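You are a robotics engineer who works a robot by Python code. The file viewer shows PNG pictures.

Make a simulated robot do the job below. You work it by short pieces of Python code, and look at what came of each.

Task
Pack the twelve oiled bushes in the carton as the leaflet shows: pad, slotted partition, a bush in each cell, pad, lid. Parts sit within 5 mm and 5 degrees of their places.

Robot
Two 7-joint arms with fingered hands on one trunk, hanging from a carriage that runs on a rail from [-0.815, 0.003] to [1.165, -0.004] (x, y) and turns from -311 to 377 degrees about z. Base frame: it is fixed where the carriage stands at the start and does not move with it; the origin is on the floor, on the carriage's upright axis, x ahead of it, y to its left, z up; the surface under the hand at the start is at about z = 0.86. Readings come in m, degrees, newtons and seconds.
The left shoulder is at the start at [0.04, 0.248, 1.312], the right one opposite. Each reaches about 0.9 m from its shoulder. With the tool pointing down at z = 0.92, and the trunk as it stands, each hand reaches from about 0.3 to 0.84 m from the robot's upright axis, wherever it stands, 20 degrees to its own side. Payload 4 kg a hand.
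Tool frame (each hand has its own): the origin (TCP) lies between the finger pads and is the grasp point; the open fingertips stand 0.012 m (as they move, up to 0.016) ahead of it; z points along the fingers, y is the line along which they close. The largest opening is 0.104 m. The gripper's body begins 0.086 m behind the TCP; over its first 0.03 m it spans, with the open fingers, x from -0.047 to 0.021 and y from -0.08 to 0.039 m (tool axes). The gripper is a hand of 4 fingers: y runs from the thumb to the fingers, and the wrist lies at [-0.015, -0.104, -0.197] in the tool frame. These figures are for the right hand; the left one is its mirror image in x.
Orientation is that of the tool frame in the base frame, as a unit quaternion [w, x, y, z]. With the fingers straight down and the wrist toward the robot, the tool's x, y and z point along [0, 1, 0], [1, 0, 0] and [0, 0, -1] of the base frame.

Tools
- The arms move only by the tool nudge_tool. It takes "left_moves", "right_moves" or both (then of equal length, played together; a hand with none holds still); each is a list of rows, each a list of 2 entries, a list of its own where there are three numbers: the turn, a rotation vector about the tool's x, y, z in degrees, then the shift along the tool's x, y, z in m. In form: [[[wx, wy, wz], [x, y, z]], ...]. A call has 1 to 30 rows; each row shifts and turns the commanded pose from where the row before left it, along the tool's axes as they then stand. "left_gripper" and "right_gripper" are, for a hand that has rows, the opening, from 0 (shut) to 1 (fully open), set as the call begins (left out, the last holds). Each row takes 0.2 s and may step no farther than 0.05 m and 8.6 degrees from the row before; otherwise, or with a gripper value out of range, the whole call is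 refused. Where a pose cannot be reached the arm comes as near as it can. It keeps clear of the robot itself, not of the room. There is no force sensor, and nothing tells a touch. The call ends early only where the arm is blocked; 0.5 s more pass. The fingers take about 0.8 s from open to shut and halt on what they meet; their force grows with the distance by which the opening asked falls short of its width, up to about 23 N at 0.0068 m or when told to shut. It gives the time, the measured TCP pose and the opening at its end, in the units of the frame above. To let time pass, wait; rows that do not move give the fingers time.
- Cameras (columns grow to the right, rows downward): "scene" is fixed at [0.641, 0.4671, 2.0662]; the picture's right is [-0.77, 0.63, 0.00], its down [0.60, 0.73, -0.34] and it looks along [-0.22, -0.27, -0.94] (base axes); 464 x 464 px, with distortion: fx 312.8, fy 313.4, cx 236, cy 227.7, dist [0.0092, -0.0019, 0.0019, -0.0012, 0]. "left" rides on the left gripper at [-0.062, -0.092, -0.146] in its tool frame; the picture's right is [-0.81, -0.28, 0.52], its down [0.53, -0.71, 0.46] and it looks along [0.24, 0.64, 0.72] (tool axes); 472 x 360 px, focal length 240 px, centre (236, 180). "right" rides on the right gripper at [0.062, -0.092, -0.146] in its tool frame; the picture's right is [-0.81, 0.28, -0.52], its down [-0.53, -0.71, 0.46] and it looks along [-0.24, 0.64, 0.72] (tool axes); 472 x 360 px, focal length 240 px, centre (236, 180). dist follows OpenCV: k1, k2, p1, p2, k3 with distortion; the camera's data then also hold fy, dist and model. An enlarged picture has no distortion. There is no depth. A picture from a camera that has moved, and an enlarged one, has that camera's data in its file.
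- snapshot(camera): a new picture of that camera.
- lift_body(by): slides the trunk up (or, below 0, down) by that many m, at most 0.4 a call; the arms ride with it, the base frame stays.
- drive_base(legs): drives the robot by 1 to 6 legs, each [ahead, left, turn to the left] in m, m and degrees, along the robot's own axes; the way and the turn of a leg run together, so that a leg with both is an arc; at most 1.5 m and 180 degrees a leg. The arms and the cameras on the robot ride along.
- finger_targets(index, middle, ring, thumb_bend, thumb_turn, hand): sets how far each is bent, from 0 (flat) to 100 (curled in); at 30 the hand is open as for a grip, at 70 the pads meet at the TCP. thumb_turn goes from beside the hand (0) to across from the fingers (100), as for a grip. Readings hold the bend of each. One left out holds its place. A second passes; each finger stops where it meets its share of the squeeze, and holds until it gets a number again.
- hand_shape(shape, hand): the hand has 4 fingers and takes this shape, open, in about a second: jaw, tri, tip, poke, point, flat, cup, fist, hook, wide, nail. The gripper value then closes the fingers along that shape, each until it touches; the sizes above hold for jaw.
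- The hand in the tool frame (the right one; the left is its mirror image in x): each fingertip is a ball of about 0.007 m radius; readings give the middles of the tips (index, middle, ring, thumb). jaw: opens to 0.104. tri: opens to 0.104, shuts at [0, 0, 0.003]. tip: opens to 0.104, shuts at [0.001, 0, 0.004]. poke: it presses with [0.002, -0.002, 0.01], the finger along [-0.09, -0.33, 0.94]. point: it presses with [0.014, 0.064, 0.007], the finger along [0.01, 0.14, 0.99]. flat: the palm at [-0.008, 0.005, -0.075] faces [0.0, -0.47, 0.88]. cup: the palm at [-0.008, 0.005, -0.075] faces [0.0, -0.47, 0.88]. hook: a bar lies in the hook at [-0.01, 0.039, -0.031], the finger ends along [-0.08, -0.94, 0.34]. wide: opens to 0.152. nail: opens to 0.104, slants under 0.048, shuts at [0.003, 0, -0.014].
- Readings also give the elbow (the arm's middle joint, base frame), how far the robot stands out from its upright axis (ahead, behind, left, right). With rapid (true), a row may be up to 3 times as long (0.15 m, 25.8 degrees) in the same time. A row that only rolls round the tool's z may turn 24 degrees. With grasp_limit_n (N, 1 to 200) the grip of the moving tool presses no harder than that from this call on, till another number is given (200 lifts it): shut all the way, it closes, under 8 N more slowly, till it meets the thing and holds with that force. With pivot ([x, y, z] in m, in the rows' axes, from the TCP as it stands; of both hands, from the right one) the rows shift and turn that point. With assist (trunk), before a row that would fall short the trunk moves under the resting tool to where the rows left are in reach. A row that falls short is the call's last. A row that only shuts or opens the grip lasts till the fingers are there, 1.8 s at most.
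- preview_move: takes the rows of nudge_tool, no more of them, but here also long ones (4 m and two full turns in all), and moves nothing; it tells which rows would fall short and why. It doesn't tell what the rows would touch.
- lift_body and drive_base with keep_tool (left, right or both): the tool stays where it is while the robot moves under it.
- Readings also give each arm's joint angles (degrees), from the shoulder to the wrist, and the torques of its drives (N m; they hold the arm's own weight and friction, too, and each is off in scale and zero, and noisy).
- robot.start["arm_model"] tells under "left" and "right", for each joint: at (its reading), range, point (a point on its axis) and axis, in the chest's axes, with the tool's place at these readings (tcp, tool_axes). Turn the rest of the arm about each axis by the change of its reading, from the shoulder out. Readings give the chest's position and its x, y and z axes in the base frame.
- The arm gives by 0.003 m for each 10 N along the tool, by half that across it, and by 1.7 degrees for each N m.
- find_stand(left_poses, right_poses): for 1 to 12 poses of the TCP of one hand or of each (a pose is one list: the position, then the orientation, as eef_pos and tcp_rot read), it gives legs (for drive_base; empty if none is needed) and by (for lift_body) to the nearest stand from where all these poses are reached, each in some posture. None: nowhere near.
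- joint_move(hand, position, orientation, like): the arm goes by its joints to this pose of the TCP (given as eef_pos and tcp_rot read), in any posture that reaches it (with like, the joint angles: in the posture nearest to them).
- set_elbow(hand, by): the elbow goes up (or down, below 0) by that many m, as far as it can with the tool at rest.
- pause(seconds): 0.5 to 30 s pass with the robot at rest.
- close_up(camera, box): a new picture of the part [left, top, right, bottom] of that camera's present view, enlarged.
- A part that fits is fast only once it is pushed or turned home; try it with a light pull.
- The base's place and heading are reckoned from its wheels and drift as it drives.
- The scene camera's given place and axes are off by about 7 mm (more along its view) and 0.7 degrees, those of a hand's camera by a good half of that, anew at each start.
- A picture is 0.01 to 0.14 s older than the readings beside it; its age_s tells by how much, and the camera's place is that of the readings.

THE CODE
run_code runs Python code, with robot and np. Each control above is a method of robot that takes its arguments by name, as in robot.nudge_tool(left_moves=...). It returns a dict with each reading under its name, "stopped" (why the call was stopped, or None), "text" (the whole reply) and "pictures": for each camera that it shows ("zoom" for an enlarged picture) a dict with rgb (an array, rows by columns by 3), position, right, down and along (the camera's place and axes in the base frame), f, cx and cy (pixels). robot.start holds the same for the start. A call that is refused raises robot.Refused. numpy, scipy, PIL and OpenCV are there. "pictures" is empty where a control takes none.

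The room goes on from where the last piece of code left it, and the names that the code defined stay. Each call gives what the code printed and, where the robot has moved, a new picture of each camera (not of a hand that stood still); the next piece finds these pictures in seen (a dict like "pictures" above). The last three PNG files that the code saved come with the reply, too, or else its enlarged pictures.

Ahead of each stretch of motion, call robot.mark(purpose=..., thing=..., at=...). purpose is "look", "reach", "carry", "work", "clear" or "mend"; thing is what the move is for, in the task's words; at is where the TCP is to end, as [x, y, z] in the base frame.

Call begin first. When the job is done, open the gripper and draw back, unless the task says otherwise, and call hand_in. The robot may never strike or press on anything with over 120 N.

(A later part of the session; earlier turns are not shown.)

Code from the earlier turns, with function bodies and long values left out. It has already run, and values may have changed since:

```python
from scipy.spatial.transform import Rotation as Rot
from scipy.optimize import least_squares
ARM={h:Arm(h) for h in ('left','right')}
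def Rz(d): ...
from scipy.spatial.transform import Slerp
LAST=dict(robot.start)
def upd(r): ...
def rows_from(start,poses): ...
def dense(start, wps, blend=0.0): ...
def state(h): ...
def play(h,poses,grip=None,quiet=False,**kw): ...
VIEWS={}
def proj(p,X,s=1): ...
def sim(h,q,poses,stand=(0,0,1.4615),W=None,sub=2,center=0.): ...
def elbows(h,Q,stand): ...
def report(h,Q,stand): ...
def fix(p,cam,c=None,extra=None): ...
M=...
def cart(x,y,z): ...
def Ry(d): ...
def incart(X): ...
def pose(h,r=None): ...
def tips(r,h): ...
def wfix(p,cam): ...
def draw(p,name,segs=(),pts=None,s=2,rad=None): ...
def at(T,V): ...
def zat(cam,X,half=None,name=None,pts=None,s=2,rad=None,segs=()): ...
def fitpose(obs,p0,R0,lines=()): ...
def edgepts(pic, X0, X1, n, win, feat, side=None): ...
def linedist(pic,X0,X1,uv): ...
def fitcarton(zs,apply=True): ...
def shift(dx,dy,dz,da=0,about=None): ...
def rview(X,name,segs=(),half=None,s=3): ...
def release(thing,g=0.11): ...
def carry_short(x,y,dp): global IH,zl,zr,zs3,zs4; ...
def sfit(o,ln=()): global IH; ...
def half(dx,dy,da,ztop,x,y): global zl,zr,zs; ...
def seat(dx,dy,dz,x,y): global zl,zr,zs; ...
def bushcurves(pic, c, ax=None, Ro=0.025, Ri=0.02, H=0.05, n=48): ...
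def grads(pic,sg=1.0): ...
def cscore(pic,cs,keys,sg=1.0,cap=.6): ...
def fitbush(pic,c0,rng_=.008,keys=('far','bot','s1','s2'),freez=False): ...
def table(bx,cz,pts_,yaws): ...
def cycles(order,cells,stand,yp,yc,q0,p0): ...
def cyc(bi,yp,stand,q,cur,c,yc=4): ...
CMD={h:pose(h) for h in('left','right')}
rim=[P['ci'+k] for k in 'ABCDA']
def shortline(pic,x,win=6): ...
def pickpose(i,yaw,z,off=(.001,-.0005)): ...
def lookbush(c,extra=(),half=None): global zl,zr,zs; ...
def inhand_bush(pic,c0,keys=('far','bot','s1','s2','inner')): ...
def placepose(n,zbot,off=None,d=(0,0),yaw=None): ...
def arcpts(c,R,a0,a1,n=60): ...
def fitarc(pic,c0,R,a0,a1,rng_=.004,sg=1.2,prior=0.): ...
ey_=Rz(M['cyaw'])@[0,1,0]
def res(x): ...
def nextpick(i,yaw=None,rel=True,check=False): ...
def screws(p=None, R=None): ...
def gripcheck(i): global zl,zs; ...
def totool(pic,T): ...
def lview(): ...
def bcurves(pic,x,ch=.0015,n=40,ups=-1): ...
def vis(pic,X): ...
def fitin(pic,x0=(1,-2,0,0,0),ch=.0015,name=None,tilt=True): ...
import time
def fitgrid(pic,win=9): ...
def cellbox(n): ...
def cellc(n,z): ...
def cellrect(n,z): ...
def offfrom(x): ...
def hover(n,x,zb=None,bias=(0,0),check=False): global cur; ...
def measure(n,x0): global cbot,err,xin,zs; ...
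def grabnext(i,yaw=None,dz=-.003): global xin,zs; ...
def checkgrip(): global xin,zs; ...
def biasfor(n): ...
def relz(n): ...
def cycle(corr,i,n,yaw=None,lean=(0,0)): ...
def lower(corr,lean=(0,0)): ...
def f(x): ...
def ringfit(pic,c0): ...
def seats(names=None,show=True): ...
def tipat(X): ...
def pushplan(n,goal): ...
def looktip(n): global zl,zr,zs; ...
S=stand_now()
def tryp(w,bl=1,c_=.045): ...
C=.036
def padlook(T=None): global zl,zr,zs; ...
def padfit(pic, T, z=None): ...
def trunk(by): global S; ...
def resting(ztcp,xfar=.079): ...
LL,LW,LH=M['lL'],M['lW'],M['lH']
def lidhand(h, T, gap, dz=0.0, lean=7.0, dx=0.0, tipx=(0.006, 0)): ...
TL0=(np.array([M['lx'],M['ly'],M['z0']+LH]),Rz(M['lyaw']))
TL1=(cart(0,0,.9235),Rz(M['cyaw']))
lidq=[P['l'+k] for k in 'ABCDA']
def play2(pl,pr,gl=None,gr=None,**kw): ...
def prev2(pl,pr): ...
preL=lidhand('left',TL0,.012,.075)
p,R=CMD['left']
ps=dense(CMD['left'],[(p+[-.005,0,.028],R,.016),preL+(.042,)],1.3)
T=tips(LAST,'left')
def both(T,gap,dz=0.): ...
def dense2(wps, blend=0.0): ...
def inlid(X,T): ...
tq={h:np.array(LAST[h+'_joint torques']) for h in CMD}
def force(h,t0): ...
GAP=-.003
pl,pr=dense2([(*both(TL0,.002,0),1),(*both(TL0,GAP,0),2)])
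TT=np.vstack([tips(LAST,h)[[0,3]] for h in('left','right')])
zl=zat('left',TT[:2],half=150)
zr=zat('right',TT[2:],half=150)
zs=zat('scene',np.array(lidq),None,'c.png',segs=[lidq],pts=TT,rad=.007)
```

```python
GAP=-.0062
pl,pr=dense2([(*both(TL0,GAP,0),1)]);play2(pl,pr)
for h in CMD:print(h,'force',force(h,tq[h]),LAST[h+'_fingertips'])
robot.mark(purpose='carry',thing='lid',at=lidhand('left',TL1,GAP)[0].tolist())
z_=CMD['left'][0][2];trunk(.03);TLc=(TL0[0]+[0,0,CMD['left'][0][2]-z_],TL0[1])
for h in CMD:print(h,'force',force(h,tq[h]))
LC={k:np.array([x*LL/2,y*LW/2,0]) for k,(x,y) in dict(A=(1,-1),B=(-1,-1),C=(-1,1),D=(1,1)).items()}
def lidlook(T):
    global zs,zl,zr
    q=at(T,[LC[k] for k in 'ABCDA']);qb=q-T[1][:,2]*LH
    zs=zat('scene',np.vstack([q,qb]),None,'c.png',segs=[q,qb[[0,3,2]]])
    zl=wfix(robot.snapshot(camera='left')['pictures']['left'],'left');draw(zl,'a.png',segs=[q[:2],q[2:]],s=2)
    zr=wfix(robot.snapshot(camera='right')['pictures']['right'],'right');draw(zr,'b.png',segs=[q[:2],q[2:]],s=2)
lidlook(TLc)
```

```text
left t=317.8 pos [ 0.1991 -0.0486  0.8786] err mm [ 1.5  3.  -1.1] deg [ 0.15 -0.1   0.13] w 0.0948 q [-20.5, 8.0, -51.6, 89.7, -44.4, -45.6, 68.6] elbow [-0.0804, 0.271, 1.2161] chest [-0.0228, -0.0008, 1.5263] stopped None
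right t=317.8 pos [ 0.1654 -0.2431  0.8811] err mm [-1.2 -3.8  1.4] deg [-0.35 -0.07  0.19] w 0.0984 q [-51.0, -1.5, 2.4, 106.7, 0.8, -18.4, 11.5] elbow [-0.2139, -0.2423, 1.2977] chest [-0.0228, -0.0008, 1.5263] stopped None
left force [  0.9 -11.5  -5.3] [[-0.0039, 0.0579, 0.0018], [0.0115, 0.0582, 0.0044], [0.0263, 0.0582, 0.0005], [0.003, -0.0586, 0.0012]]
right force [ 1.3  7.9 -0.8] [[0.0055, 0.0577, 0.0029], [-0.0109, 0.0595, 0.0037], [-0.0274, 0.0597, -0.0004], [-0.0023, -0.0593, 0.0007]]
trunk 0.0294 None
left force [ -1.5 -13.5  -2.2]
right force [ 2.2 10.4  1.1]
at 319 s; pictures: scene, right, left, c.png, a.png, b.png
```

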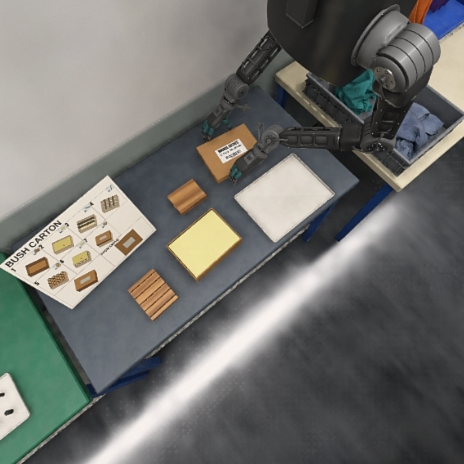

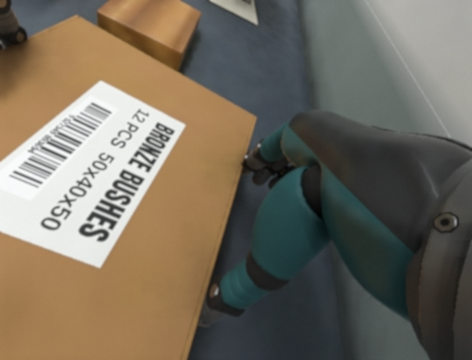

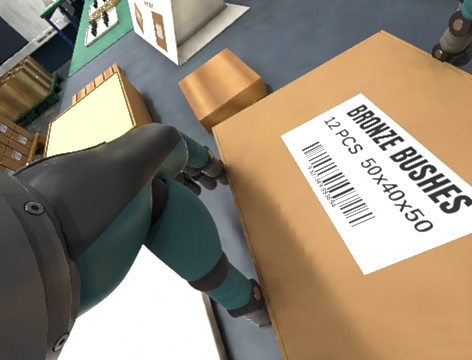

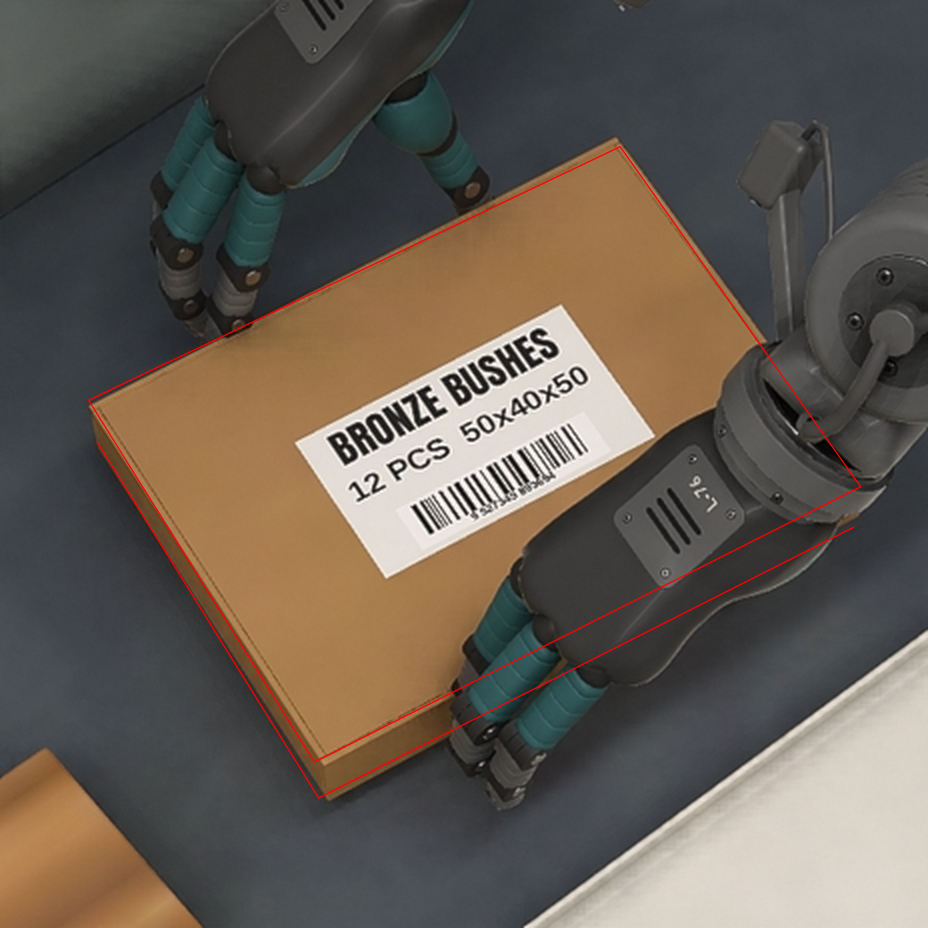

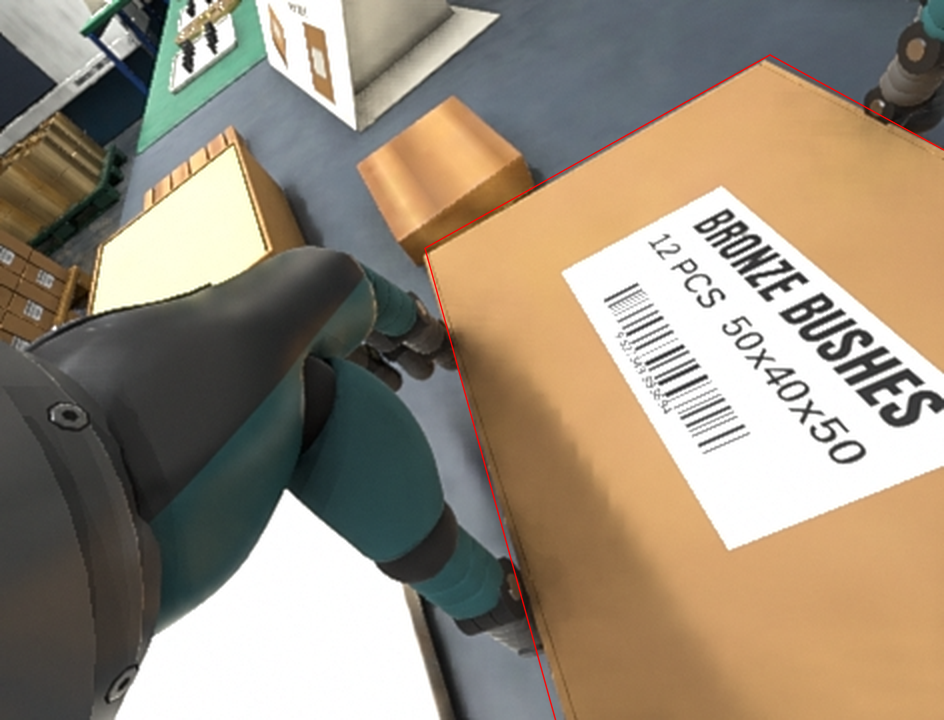

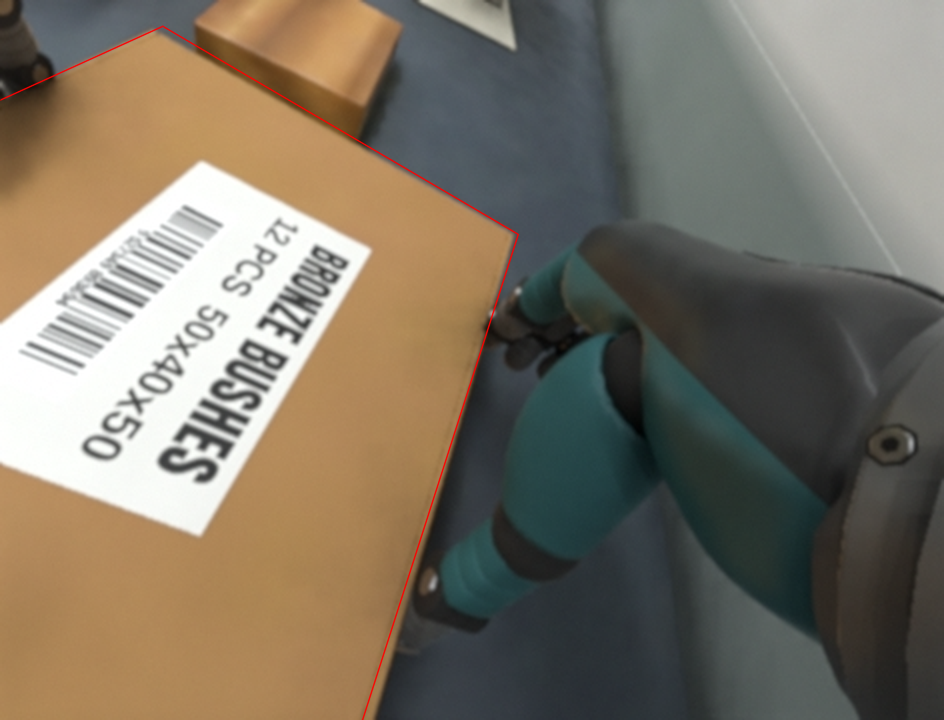

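```python
REL={h:(TLc[1].T@(CMD[h][0]-TLc[0]),TLc[1].T@CMD[h][1]) for h in CMD}
def handsfor(path):return [[(p+R@REL[h][0],R@REL[h][1]) for p,R in path] for h in('left','right')]
HOV=(cart(0,0,.9205+.009+LH)+[.0005,0,0],Rz(M['cyaw']-.9))
m1=(TLc[0]+[.045,.03,0],Rz(-7.5));m1[0][2]=.965
m2=(HOV[0]+[-.02,-.015,.007],Rz(2.2))
path=dense(TLc,[m1+(.022,),m2+(.027,),HOV+(.012,)],2)
pl,pr=handsfor(path);print(len(path),prev2(pl,pr))
for h,ps in(('left',pl),('right',pr)):
    Q=sim(h,LAST[h+'_joint angles'],ps,S,center=C);print(h,report(h,Q,S),np.round(elbows(h,Q,S)[:,1],2))
```

```text
20 every row is in reach
left min elbow y 0.271 z 1.241, min margin 31 at 0 [-20   8 -52  91 -43 -46  68]; end [ 11  23 -34  77   6 -42  44] elbow [0.1  0.36 1.26] [0.27 0.28 0.28 0.29 0.3  0.31 0.31 0.32 0.33 0.33 0.34 0.35 0.35 0.35 0.36 0.36 0.36 0.36 0.36 0.36]
right min elbow y -0.240 z 1.236, min margin 11 at 18 [ 12 -12 -19  62 -21 -41  33]; end [ 13 -12 -20  60 -21 -41  34] elbow [ 0.11 -0.17  1.25] [-0.24 -0.24 -0.23 -0.23 -0.23 -0.22 -0.21 -0.21 -0.2  -0.2  -0.2  -0.19 -0.19 -0.19 -0.18 -0.18 -0.17 -0.17 -0.17 -0.17]
at 319 s; pictures: scene
```

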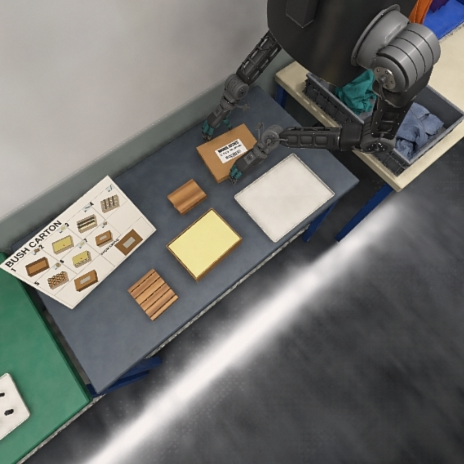

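```python
play2(pl,pr);TLc=path[-1]
lidlook(TLc)
for h in CMD:print(h,LAST[h+'_fingertips'])
```

```text
left t=323.4 pos [0.5127 0.2045 0.9484] err mm [ 1.7  4.4 -0.3] deg [ 0.69 -0.12  0.16] w 0.0903 q [11.2, 23.2, -34.3, 76.7, 5.8, -41.7, 44.8] elbow [0.1003, 0.3603, 1.2609] chest [-0.0241, -0.0002, 1.5554] stopped None
right t=323.4 pos [0.5206 0.004  0.9472] err mm [ 0.  -6.1 -1.5] deg [-0.51  0.15 -0.31] w 0.0943 q [20.4, 0.3, -43.3, 60.0, -10.2, -44.8, 53.1] elbow [0.1488, -0.2254, 1.2624] chest [-0.0241, -0.0002, 1.5554] stopped None
left [[-0.007, 0.0504, 0.0056], [0.0115, 0.0582, 0.0044], [0.0263, 0.0582, 0.0005], [0.0, -0.0545, 0.0008]]
right [[0.0059, 0.0499, 0.0051], [-0.0109, 0.0595, 0.0037], [-0.0274, 0.0597, -0.0004], [-0.0015, -0.0564, 0.0029]]
at 325 s; pictures: scene, right, left, c.png, a.png, b.png
```

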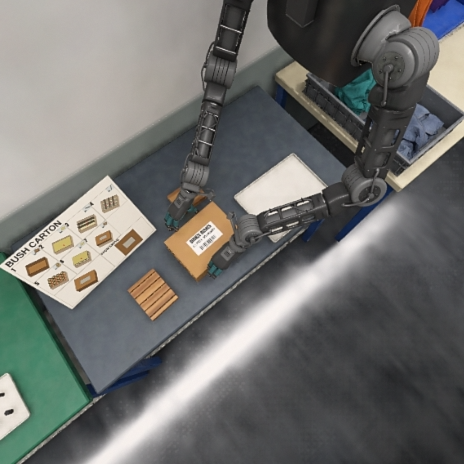

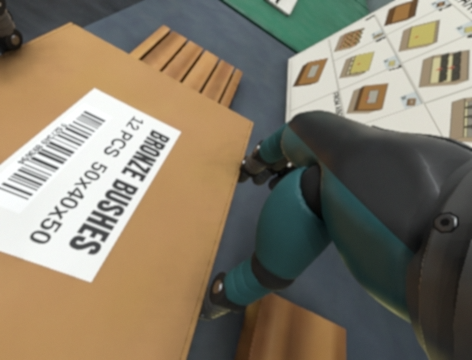

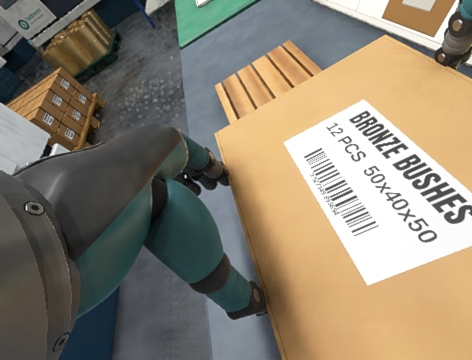

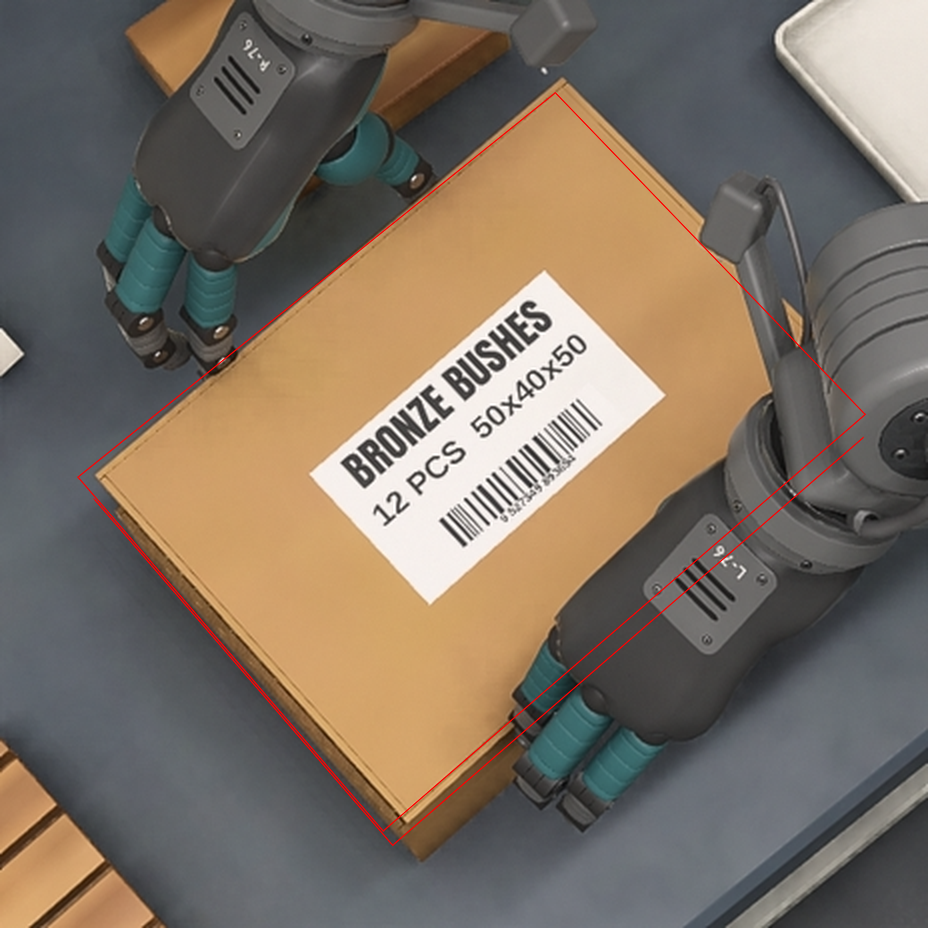

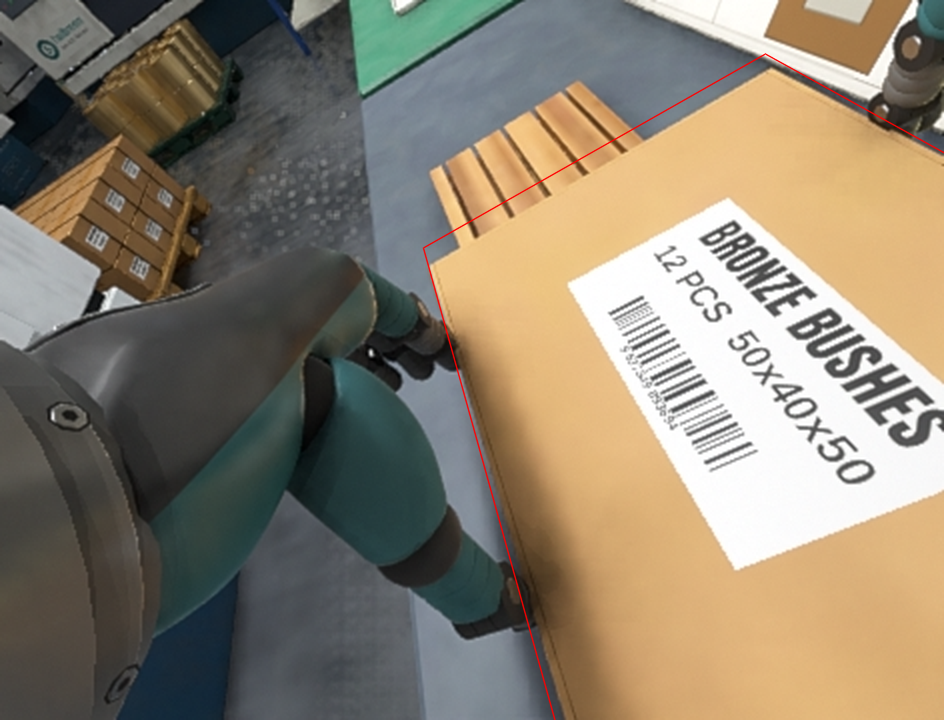

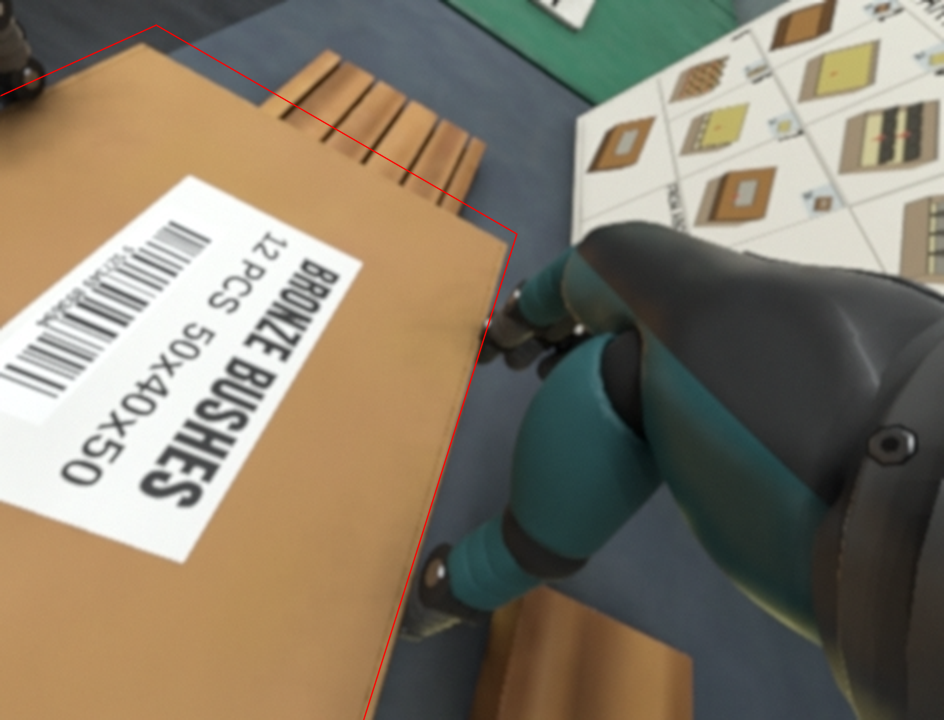

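```python
t0s=[wfix(t,'scene') for t in VIEWS['S0']['tiles']]
pic0=min(t0s,key=lambda t:np.linalg.norm(proj(t,TL0[0])[0]-232))
def lidedges(pic,T,LAB,win,which=('lab','out')):
    ob=[];cen=T[0]
    for i in range(4):
        X0,X1=LAB[i],LAB[(i+1)%4];inw=T[1]@(-(X0+X1));inw/=np.linalg.norm(inw)
        ob+=[(('lab',i),e[0]) for e in edgepts(pic,at(T,X0+(X1-X0)*.04),at(T,X1+(X0-X1)*.04),30,win,lambda v:v[:,2],inw) if e[1]>25]
    c=[LC[k] for k in 'ABCD']
    for i in (0,1):
        X0,X1=c[i],c[(i+1)%4];inw=T[1]@(-(X0+X1));inw/=np.linalg.norm(inw)
        ob+=[(('out',i),e[0]) for e in edgepts(pic,at(T,X0+(X1-X0)*.02),at(T,X1+(X0-X1)*.02),40,win,lambda v:v[:,0]-.5*v[:,2],inw) if e[1]>9]
    return ob
def labrect(x):return np.array([[x[0]+sx*x[2]/2,x[1]+sy*x[3]/2,.0002] for sx,sy in((1,-1),(-1,-1),(-1,1),(1,1))])
xl=np.array([0,0,.119,.073,LL,LW])
for win in(8,3):
    ob=lidedges(pic0,TL0,labrect(xl),win)
    def f(x):
        L_={'lab':labrect(x),'out':np.array([[sx*x[4]/2,sy*x[5]/2,0] for sx,sy in((1,-1),(-1,-1),(-1,1),(1,1))])}
        return np.array([linedist(pic0,at(TL0,L_[k][i]),at(TL0,L_[k][(i+1)%4]),uv) for (k,i),uv in ob])
    so=least_squares(f,xl,loss='cauchy',f_scale=.4,x_scale=1e-3);xl=so.x
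print(np.round(xl*1e3,2),len(ob),np.median(np.abs(so.fun)))
draw(pic0,'a.png',segs=[at(TL0,labrect(xl)[[0,1,2,3,0]]),at(TL0,[LC[k] for k in 'ABCDA'])])
print(pic0['f'],proj(pic0,at(TL0,[LC[k] for k in 'ABCD'])))
```

```text
[  0.07  -0.23 120.23  70.3  239.57 183.15] 163 0.030097580094199383
1707.9 [[ 36.6189 196.7599]
 [294.2906  73.114 ]
 [410.7942 238.8765]
 [146.1379 372.8037]]
at 325 s; pictures: a.png
```

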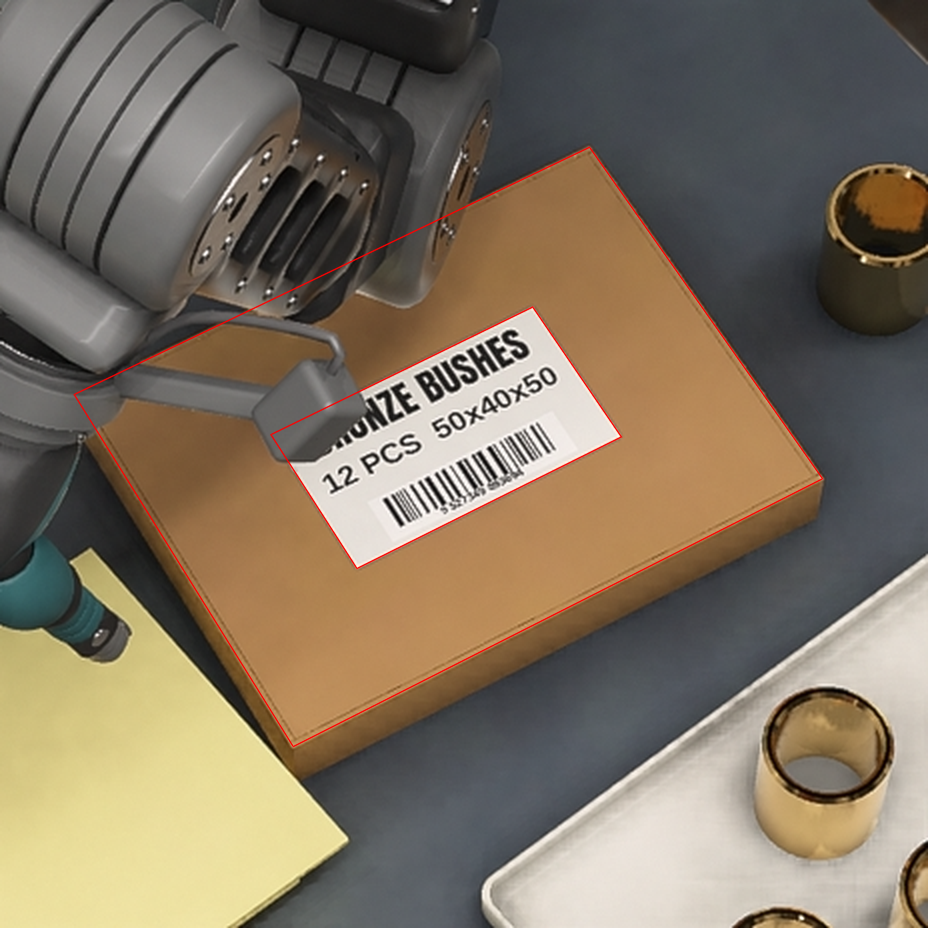

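```python
LAB=labrect([0,0,.1202,.0703]);OUTL=np.array([[sx*.11985,sy*.09135,0] for sx,sy in((1,-1),(-1,-1),(-1,1),(1,1))])
def lidfit(T,wins=(25,8,3),hands=True,show=True):
    global zs,zl,zr
    q=at(T,OUTL);zs=zat('scene',np.vstack([q,q-[0,0,.03]]),None);zz=zat('scene',at(T,LAB),None)
    pics=[('s',zs),('s',zz)]
    if hands:
        zl=zat('left',at(T,np.vstack([LAB[[0,3]],OUTL[[0,3]],[[0,0,0]]])),None);zr=zat('right',at(T,np.vstack([LAB[[0,3]],OUTL[[0,3]],[[0,0,0]]])),None);pics+=[('l',zl),('r',zr)]
    x=np.zeros(6+12);mv_=lambda x:(T[0]+x[:3],Rot.from_rotvec(x[3:6]).as_matrix()@T[1])
    cam=lambda k,p,x:p if k=='s' else fix(p,'left',x[6:12] if k=='l' else x[12:18])
    for win in wins:
        Tn=mv_(x);ob=[]
        for j,(k,p) in enumerate(pics):
            pc=cam(k,p,x)
            for nm,V,idx in(('lab',LAB,range(4)),('out',OUTL,(0,1,3) if k=='s' else range(4))):
                for i in idx:
                    if nm=='out' and k!='s' and i==1:continue
                    X0,X1=V[i],V[(i+1)%4];inw=Tn[1]@(-(X0+X1));inw/=np.linalg.norm(inw)
                    if nm=='out' and k=='s' and i==3:continue
                    if (((at(Tn,[X0,X1])-pc['position'])@pc['along'])<.02).any():continue
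                    ft=(lambda v:v[:,2]) if nm=='lab' else (lambda v:v[:,0]-.5*v[:,2])
                    ob+=[(j,X0,X1,e[0]) for e in edgepts(pc,at(Tn,X0+(X1-X0)*.03),at(Tn,X1+(X0-X1)*.03),36,min(win,10) if nm=='lab' and False else win,ft,inw) if e[1]>(14 if nm=='lab' else 8)]
        def f(x):
            Tn=mv_(x);cs=[cam(k,p,x) for k,p in pics]
            return np.r_[[linedist(cs[j],at(Tn,a),at(Tn,b),uv)*(1 if j<2 else .35) for j,a,b,uv in ob],x[6:]/np.tile([.0015,.0015,.0015,.005,.005,.005],2)*.5]
        so=least_squares(f,x,loss='cauchy',f_scale=max(.25,win/10),x_scale=np.tile([1e-3]*3+[5e-3]*3,3));x=so.x
    Tn=mv_(x);e=Rot.from_matrix(Rz(M['cyaw']).T@Tn[1]).as_euler('ZYX',degrees=True)
    bot=incart(at(Tn,OUTL*[.1165/.11985,.088/.09135,1]+[0,0,-LH]))
    print('lid centre',np.round(incart(Tn[0])[0]*1e3,1),'yaw/pitch/roll',np.round(e,2),'n',[sum(o[0]==j for o in ob) for j in range(len(pics))],'med',np.round(np.median(np.abs(so.fun)),2),'cams',np.round(x[6:]*1e3,1))
    print(' skirt corners: clearance x,y; height over rim',np.round(np.c_[np.abs(bot[:,0])-.1155,np.abs(bot[:,1])-.087,bot[:,2]-.9205]*1e3,1).tolist())
    if show:
        sg=[at(Tn,OUTL[[0,1,2,3,0]]),at(Tn,LAB[[0,1,2,3,0]])];draw(zs,'c.png',segs=sg+[at(Tn,OUTL[[0,3,2]]+[0,0,-LH])])
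        if hands:draw(cam('l',zl,x),'a.png',segs=sg);draw(cam('r',zr,x),'b.png',segs=sg)
    return Tn
obs=[(zs,2,OUTL[0],94,476),(zs,2,OUTL[1],562,78),(zs,2,OUTL[3],408,823),(zs,2,LAB[0],309,474),(zs,2,LAB[1],544,270),(zs,2,LAB[2],665,395),(zs,2,LAB[3],429,604),
(zl,2,OUTL[0],772,69),(zl,2,OUTL[3],430,265),(zr,2,OUTL[0],506,245),(zr,2,OUTL[3],143,43)]
Tg=fitpose(obs,*TLc);t0=time.time();Tn=lidfit(Tg,wins=(6,3));print(time.time()-t0)
```

```text
res [-0.5 -2.2  0.3 -0.4 -2.2 -0.9 -1.  -0.5 -0.2  0.4  0.2  0.4 -0.4  0.4 -2.7  1.1 -1.4  1.7  1.5  0.7 -3.1  0.2]
lid centre [ -6.8   0.1 953.9] yaw/pitch/roll [-0.08  1.18 -0.38] n [200, 161, 97, 92] med 0.08 cams [-1.3  0.8  1.6 -0.1  8.7  5.1 -1.8  0.5  0.  -4.2 -0.5  3.3]
 skirt corners: clearance x,y; height over rim [[-6.5, 1.3, 3.5], [8.4, 0.9, 8.3], [8.2, 1.1, 7.2], [-6.3, 0.7, 2.4]]
19.301665782928467
at 329 s; pictures: c.png, a.png, b.png
```

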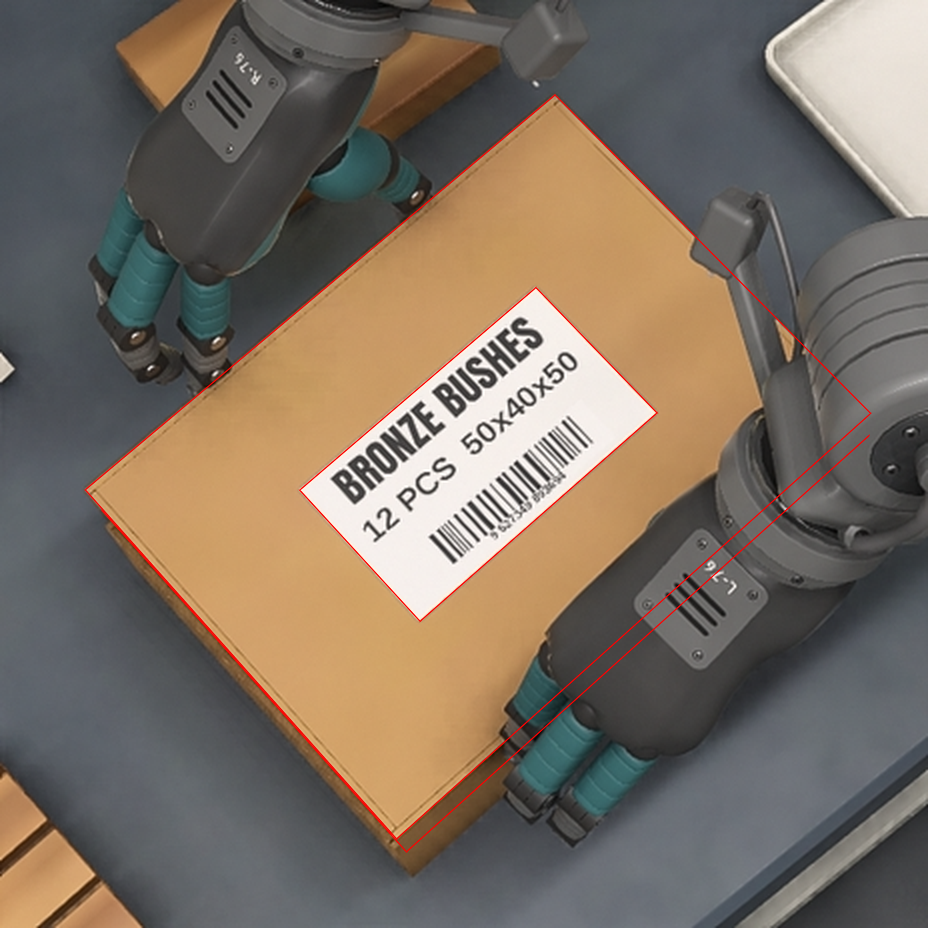

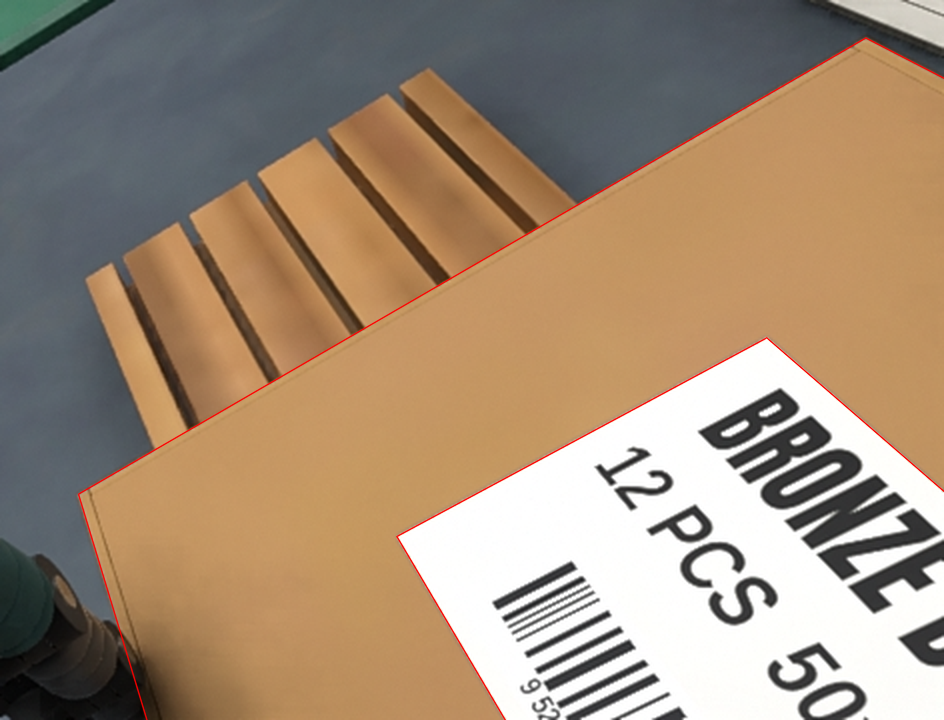

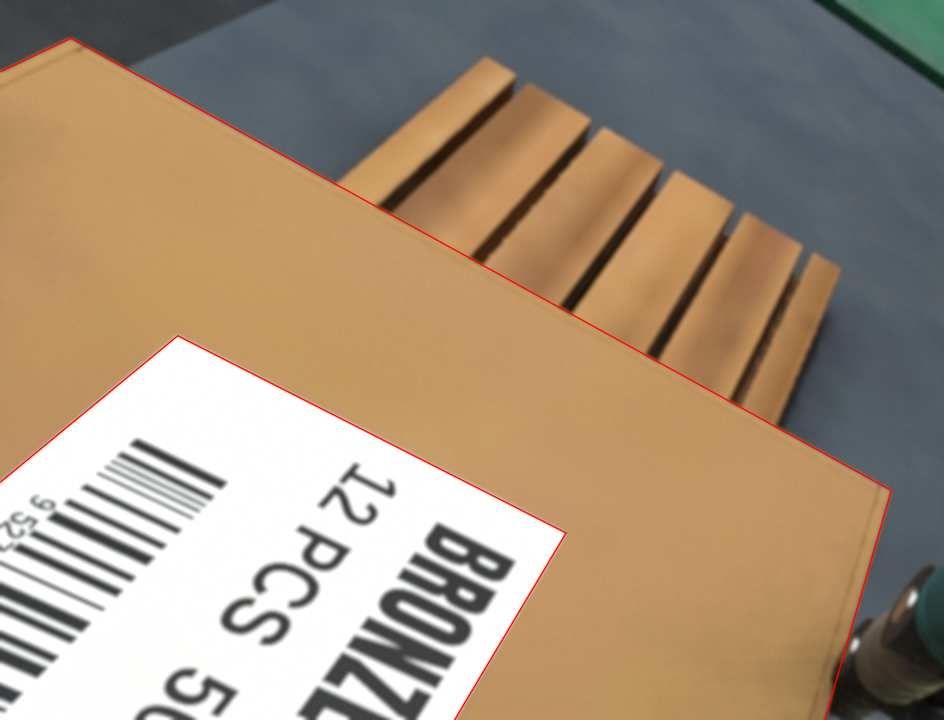

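```python
def quick(T,wins=(10,4,2)):
    global zs
    q=at(T,OUTL);zs=zat('scene',np.vstack([q,q-[0,0,.03]]),None)
    f_=zs['f'];o=zs['position'];B=np.stack([zs['right'],zs['down'],zs['along']],1);x=np.zeros(6);mv_=lambda x:(T[0]+x[:3],Rot.from_rotvec(x[3:6]).as_matrix()@T[1])
    for win in wins:
        Tn=mv_(x);A_=[];B_=[];U=[]
        for nm,V,idx in(('lab',LAB,range(4)),('out',OUTL,(0,1))):
            for i in idx:
                X0,X1=V[i],V[(i+1)%4];inw=Tn[1]@(-(X0+X1));inw/=np.linalg.norm(inw);ft=(lambda v:v[:,2]) if nm=='lab' else (lambda v:v[:,0]-.5*v[:,2])
                for e in edgepts(zs,at(Tn,X0+(X1-X0)*.03),at(Tn,X1+(X0-X1)*.03),20,win,ft,inw):
                    if e[1]>(14 if nm=='lab' else 8):A_.append(X0);B_.append(X1);U.append(e[0])
        A_,B_,U=map(np.array,(A_,B_,U))
        def f(x):
            Tn=mv_(x);a=proj(zs,at(Tn,A_));t=proj(zs,at(Tn,B_))-a;t/=np.linalg.norm(t,axis=1)[:,None]
            return np.r_[t[:,0]*(U-a)[:,1]-t[:,1]*(U-a)[:,0],x[2]/.002*.3,x[3:5]/.01*.3]
        so=least_squares(f,x,loss='cauchy',f_scale=max(.25,win/10),x_scale=[1e-3]*3+[5e-3]*3);x=so.x
    Tn=mv_(x);e=Rot.from_matrix(Rz(M['cyaw']).T@Tn[1]).as_euler('ZYX',degrees=True)
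    bot=incart(at(Tn,OUTL*[.1165/.11985,.088/.09135,1]+[0,0,-LH]))
    print('lid',np.round(incart(Tn[0])[0]*1e3,1),'ypr',np.round(e,2),'med',np.round(np.median(np.abs(so.fun)),2),'skirt',np.round(np.c_[np.abs(bot[:,0])-.1155,np.abs(bot[:,1])-.087,bot[:,2]-.9205]*1e3,1).tolist())
    return Tn,bot
Tn2,bot=quick(Tn)
r=robot.snapshot(camera='left');print({k:r[k] for k in r if 'fingertips' in k or k=='time'})
```

```text
lid [ -6.5  -0.6 953.6] ypr [-0.64  1.27 -0.53] med 0.04 skirt [[-7.1, 3.1, 3.3], [9.1, 0.5, 8.5], [7.1, 1.5, 6.9], [-5.2, -1.1, 1.7]]
{}
at 331 s; pictures: 1087_zoom.png
```

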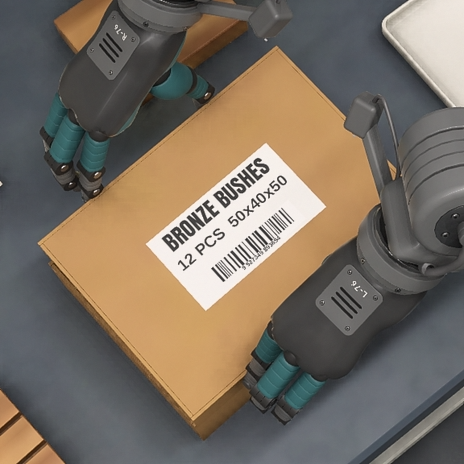

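```python
def correct(Tm,Td,relax=0.,rows=1):
    Q=Td[1]@Tm[1].T;w=[]
    for h,sg in(('left',1),('right',-1)):
        p,R=CMD[h];w.append((Td[0]+Q@(p-Tm[0])+sg*relax*ey_,Q@R))
    pl,pr=dense2([(w[0],w[1],rows)]);a=dict(left_moves=rows_from(CMD['left'],pl),right_moves=rows_from(CMD['right'],pr))
    r=upd(robot.nudge_tool(**a));CMD['left'],CMD['right']=pl[-1],pr[-1]
    print('t',r['time'],r['stopped'],[r[h+'_fingertips'][k][1] for h in CMD for k in(0,3)]);return r
clr=lambda bot:np.c_[np.abs(bot[:,0])-.1155,np.abs(bot[:,1])-.087]
Td=(cart(.0004,0,.9205+LH+.0042),Rz(M['cyaw'])@Ry(.6))
Tm,bot=quick(Tn2,wins=(6,2))
correct(Tm,Td,relax=.0018,rows=2);done=False
for it in range(4):
    Tm,bot=quick(Td,wins=(8,2))
    if clr(bot).min()>.0003:done=True;break
    if it<3:correct(Tm,Td)
if done:
    trunk(-.013);Te=(Tm[0]-[0,0,.013],Tm[1]);Tm,bot=quick(Te,wins=(10,4,2))
draw(zs,'c.png',segs=[at(Tm,OUTL[[0,1,2,3,0]])])
```

```text
lid [-11.    0.1 952.4] ypr [-0.97  1.69 -0.02] med 0.03 skirt [[-12.4, 2.9, 0.4], [14.2, -1.1, 7.3], [11.2, 3.1, 7.2], [-9.4, -0.9, 0.4]]
t 334.6 None [0.0572, -0.0532, 0.0492, -0.0563]
lid [  1.6  -0.2 952.3] ypr [ 0.02 -0.06 -0.12] med 0.04 skirt [[2.6, 1.2, 4.1], [-0.6, 1.3, 3.8], [-0.6, 0.7, 3.5], [2.6, 0.8, 3.7]]
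t 335.9 None [0.0627, -0.0541, 0.0508, -0.0548]
lid [ -0.3   0.2 952.7] ypr [ 0.41  0.72 -0.1 ] med 0.04 skirt [[1.0, 0.0, 2.8], [1.0, 1.7, 5.8], [2.2, 0.3, 5.4], [-0.3, 2.0, 2.5]]
t 337.3 None [0.0567, -0.0555, 0.0497, -0.0557]
lid [ -0.6  -0.4 953. ] ypr [ 0.21  1.06 -0.02] med 0.04 skirt [[0.2, 0.9, 2.4], [1.7, 1.8, 6.7], [2.4, 0.2, 6.6], [-0.4, 1.1, 2.3]]
t 338.7 None [0.0502, -0.0555, 0.0516, -0.055]
lid [  0.4   0.  952.6] ypr [ 0.06  0.6  -0.42] med 0.04 skirt [[1.2, 1.1, 3.5], [0.8, 1.3, 5.9], [1.0, 0.7, 4.6], [1.0, 0.9, 2.2]]
trunk -0.0121 None
lid [  0.2  -0.8 939.7] ypr [-0.16  0.66 -0.53] med 0.04 skirt [[0.6, 2.3, -9.4], [1.4, 1.7, -6.7], [0.9, 0.3, -8.3], [1.1, -0.4, -11.0]]
at 341 s; pictures: scene, right, left, c.png
```

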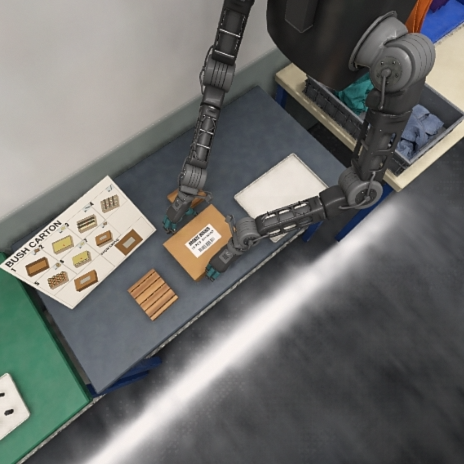

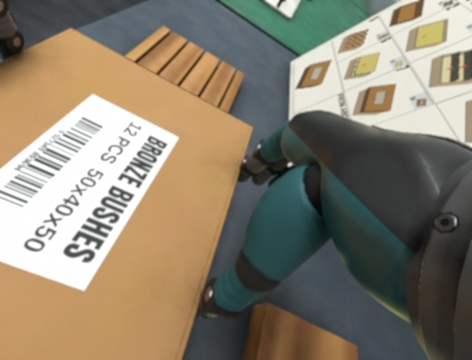

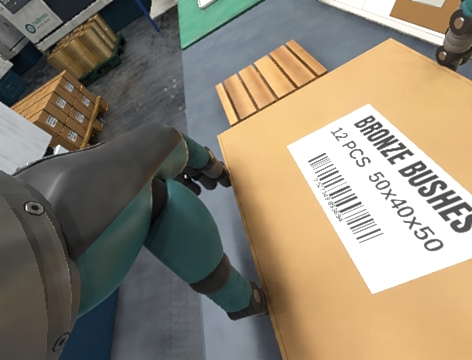

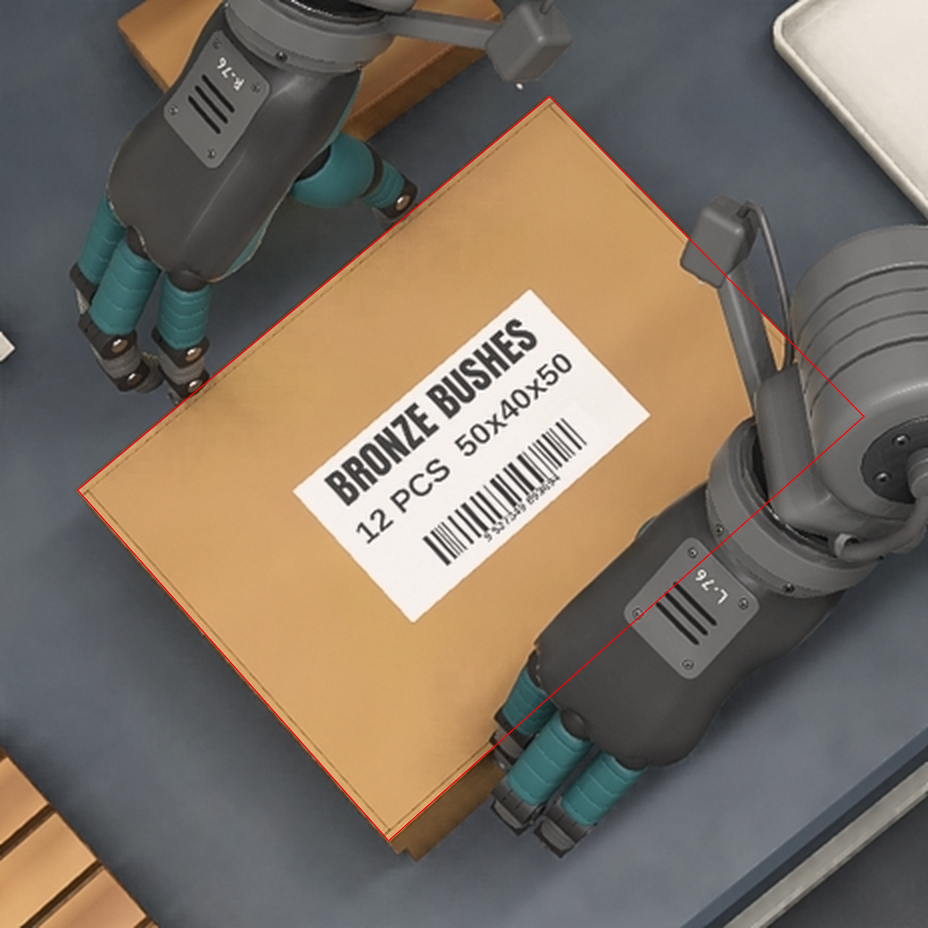

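```python
import inspect
robot.mark(purpose='carry',thing='lid',at=[float(x) for x in CMD['right'][0]-[0,0,.017]])
tq={h:np.array(LAST[h+'_joint torques']) for h in CMD}
trunk(-0.017)
print([force(h,tq[h]) for h in ('left','right')])
state('left');state('right')
Tm,bot=quick((Tm[0]-[0,0,.016],Tm[1]))
```

```text
trunk -0.0157 None
[array([ 2.7, -0.1, -2.9]), array([ 0.4,  0.2, -0.6])]
left t=341.9 pos [0.5219 0.2059 0.9203] err mm [-0.3  2.9 -1.8] deg [ 0.26 -0.07  0.3 ] w 0.0901 q [12.5, 23.0, -34.8, 75.1, 5.3, -40.3, 45.7] elbow [0.1072, 0.36, 1.2314] chest [-0.0243, -0.0007, 1.5276] stopped None
right t=341.9 pos [0.5338 0.0057 0.9188] err mm [ 0.7 -3.8 -2.5] deg [-0.16 -0.03  0.01] w 0.0914 q [21.9, 0.2, -43.6, 57.9, -9.7, -42.6, 53.1] elbow [0.1596, -0.2278, 1.2335] chest [-0.0243, -0.0007, 1.5276] stopped None
lid [  0.   -0.2 922.7] ypr [-0.16  0.23 -0.11] med 0.04 skirt [[0.7, 1.6, -26.2], [1.3, 0.9, -25.3], [0.9, 1.1, -25.6], [1.1, 0.4, -26.5]]
at 342 s; pictures: scene, right, left, 1109_zoom.png
```

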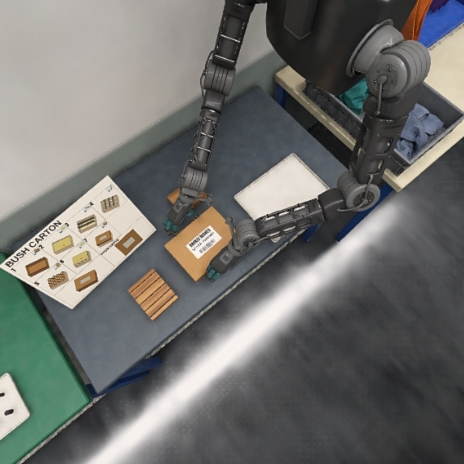

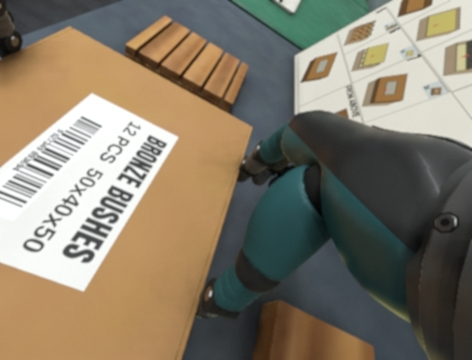

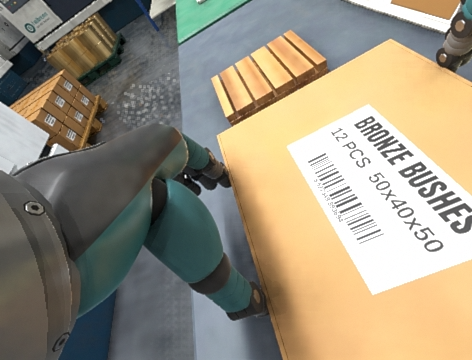

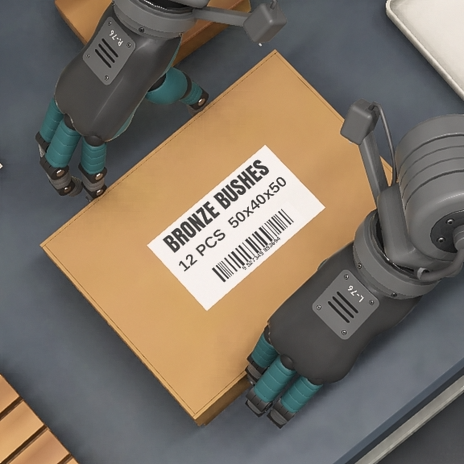

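```python
for h in CMD:
    print(h,np.round(incart(tips(h))*1e3,1).tolist(), 'tcp',np.round(incart(pose(h)[0])*1e3,1),'cmd',np.round(incart(CMD[h][0])*1e3,1))
    p,R=pose(h);s=-1 if h=='left' else 1
    print('cam',np.round(incart(p+R@np.array([s*.062,-.092,-.146]))*1e3,1))
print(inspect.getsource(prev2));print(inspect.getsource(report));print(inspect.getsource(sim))
r_=lidfit(Tm);print(r_)
```

```text
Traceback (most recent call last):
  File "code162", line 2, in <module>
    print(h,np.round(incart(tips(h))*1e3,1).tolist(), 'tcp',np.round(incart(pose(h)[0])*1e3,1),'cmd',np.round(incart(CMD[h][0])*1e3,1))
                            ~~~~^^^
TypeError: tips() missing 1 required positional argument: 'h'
at 342 s; pictures: none, as the robot has not moved
```

```python
for h in CMD:
    print(h,np.round(incart(tips(LAST,h))*1e3,1).tolist(), 'tcp',np.round(incart(pose(h)[0])*1e3,1),'cmd',np.round(incart(CMD[h][0])*1e3,1))
    p,R=pose(h);s=-1 if h=='left' else 1
    print('cam',np.round(incart(p+R@np.array([s*.062,-.092,-.146]))*1e3,1))
r_=lidfit(Tm);print(r_)
```

```text
left [[64.1, 95.1, 916.6], [71.3, 113.7, 915.4], [70.6, 128.8, 917.6], [-41.8, 97.3, 918.7]] tcp [[ 13.6 100.1 920.3]] cmd [[ 13.7  97.2 922.1]]
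cam [[ -78.3   51.  1071.2]]
right [[63.9, -96.6, 914.3], [71.1, -114.3, 914.5], [70.2, -131.2, 916.5], [-44.4, -97.9, 917.2]] tcp [[  12.2 -100.4  918.8]] cmd [[ 11.8 -96.6 921.3]]
cam [[ -78.8  -51.5 1070.3]]
lid centre [  0.6  -0.9 921.2] yaw/pitch/roll [-0.21  0.23 -0.05] n [201, 160, 110, 110] med 0.06 cams [ 0.8  1.8  3.6 -0.8  2.6  3.5 -1.6  1.9  1.6 -5.4 -1.   0.3]
 skirt corners: clearance x,y; height over rim [[1.1, 2.3, -27.8], [0.9, 1.5, -26.8], [0.2, 0.5, -27.0], [1.8, -0.3, -27.9]]
(array([0.5156, 0.1043, 0.9212]), array([[ 0.9981, -0.0621,  0.0039],
       [ 0.0621,  0.9981,  0.0012],
       [-0.004 , -0.0009,  1.    ]]))
at 346 s; pictures: c.png, a.png, b.png
```

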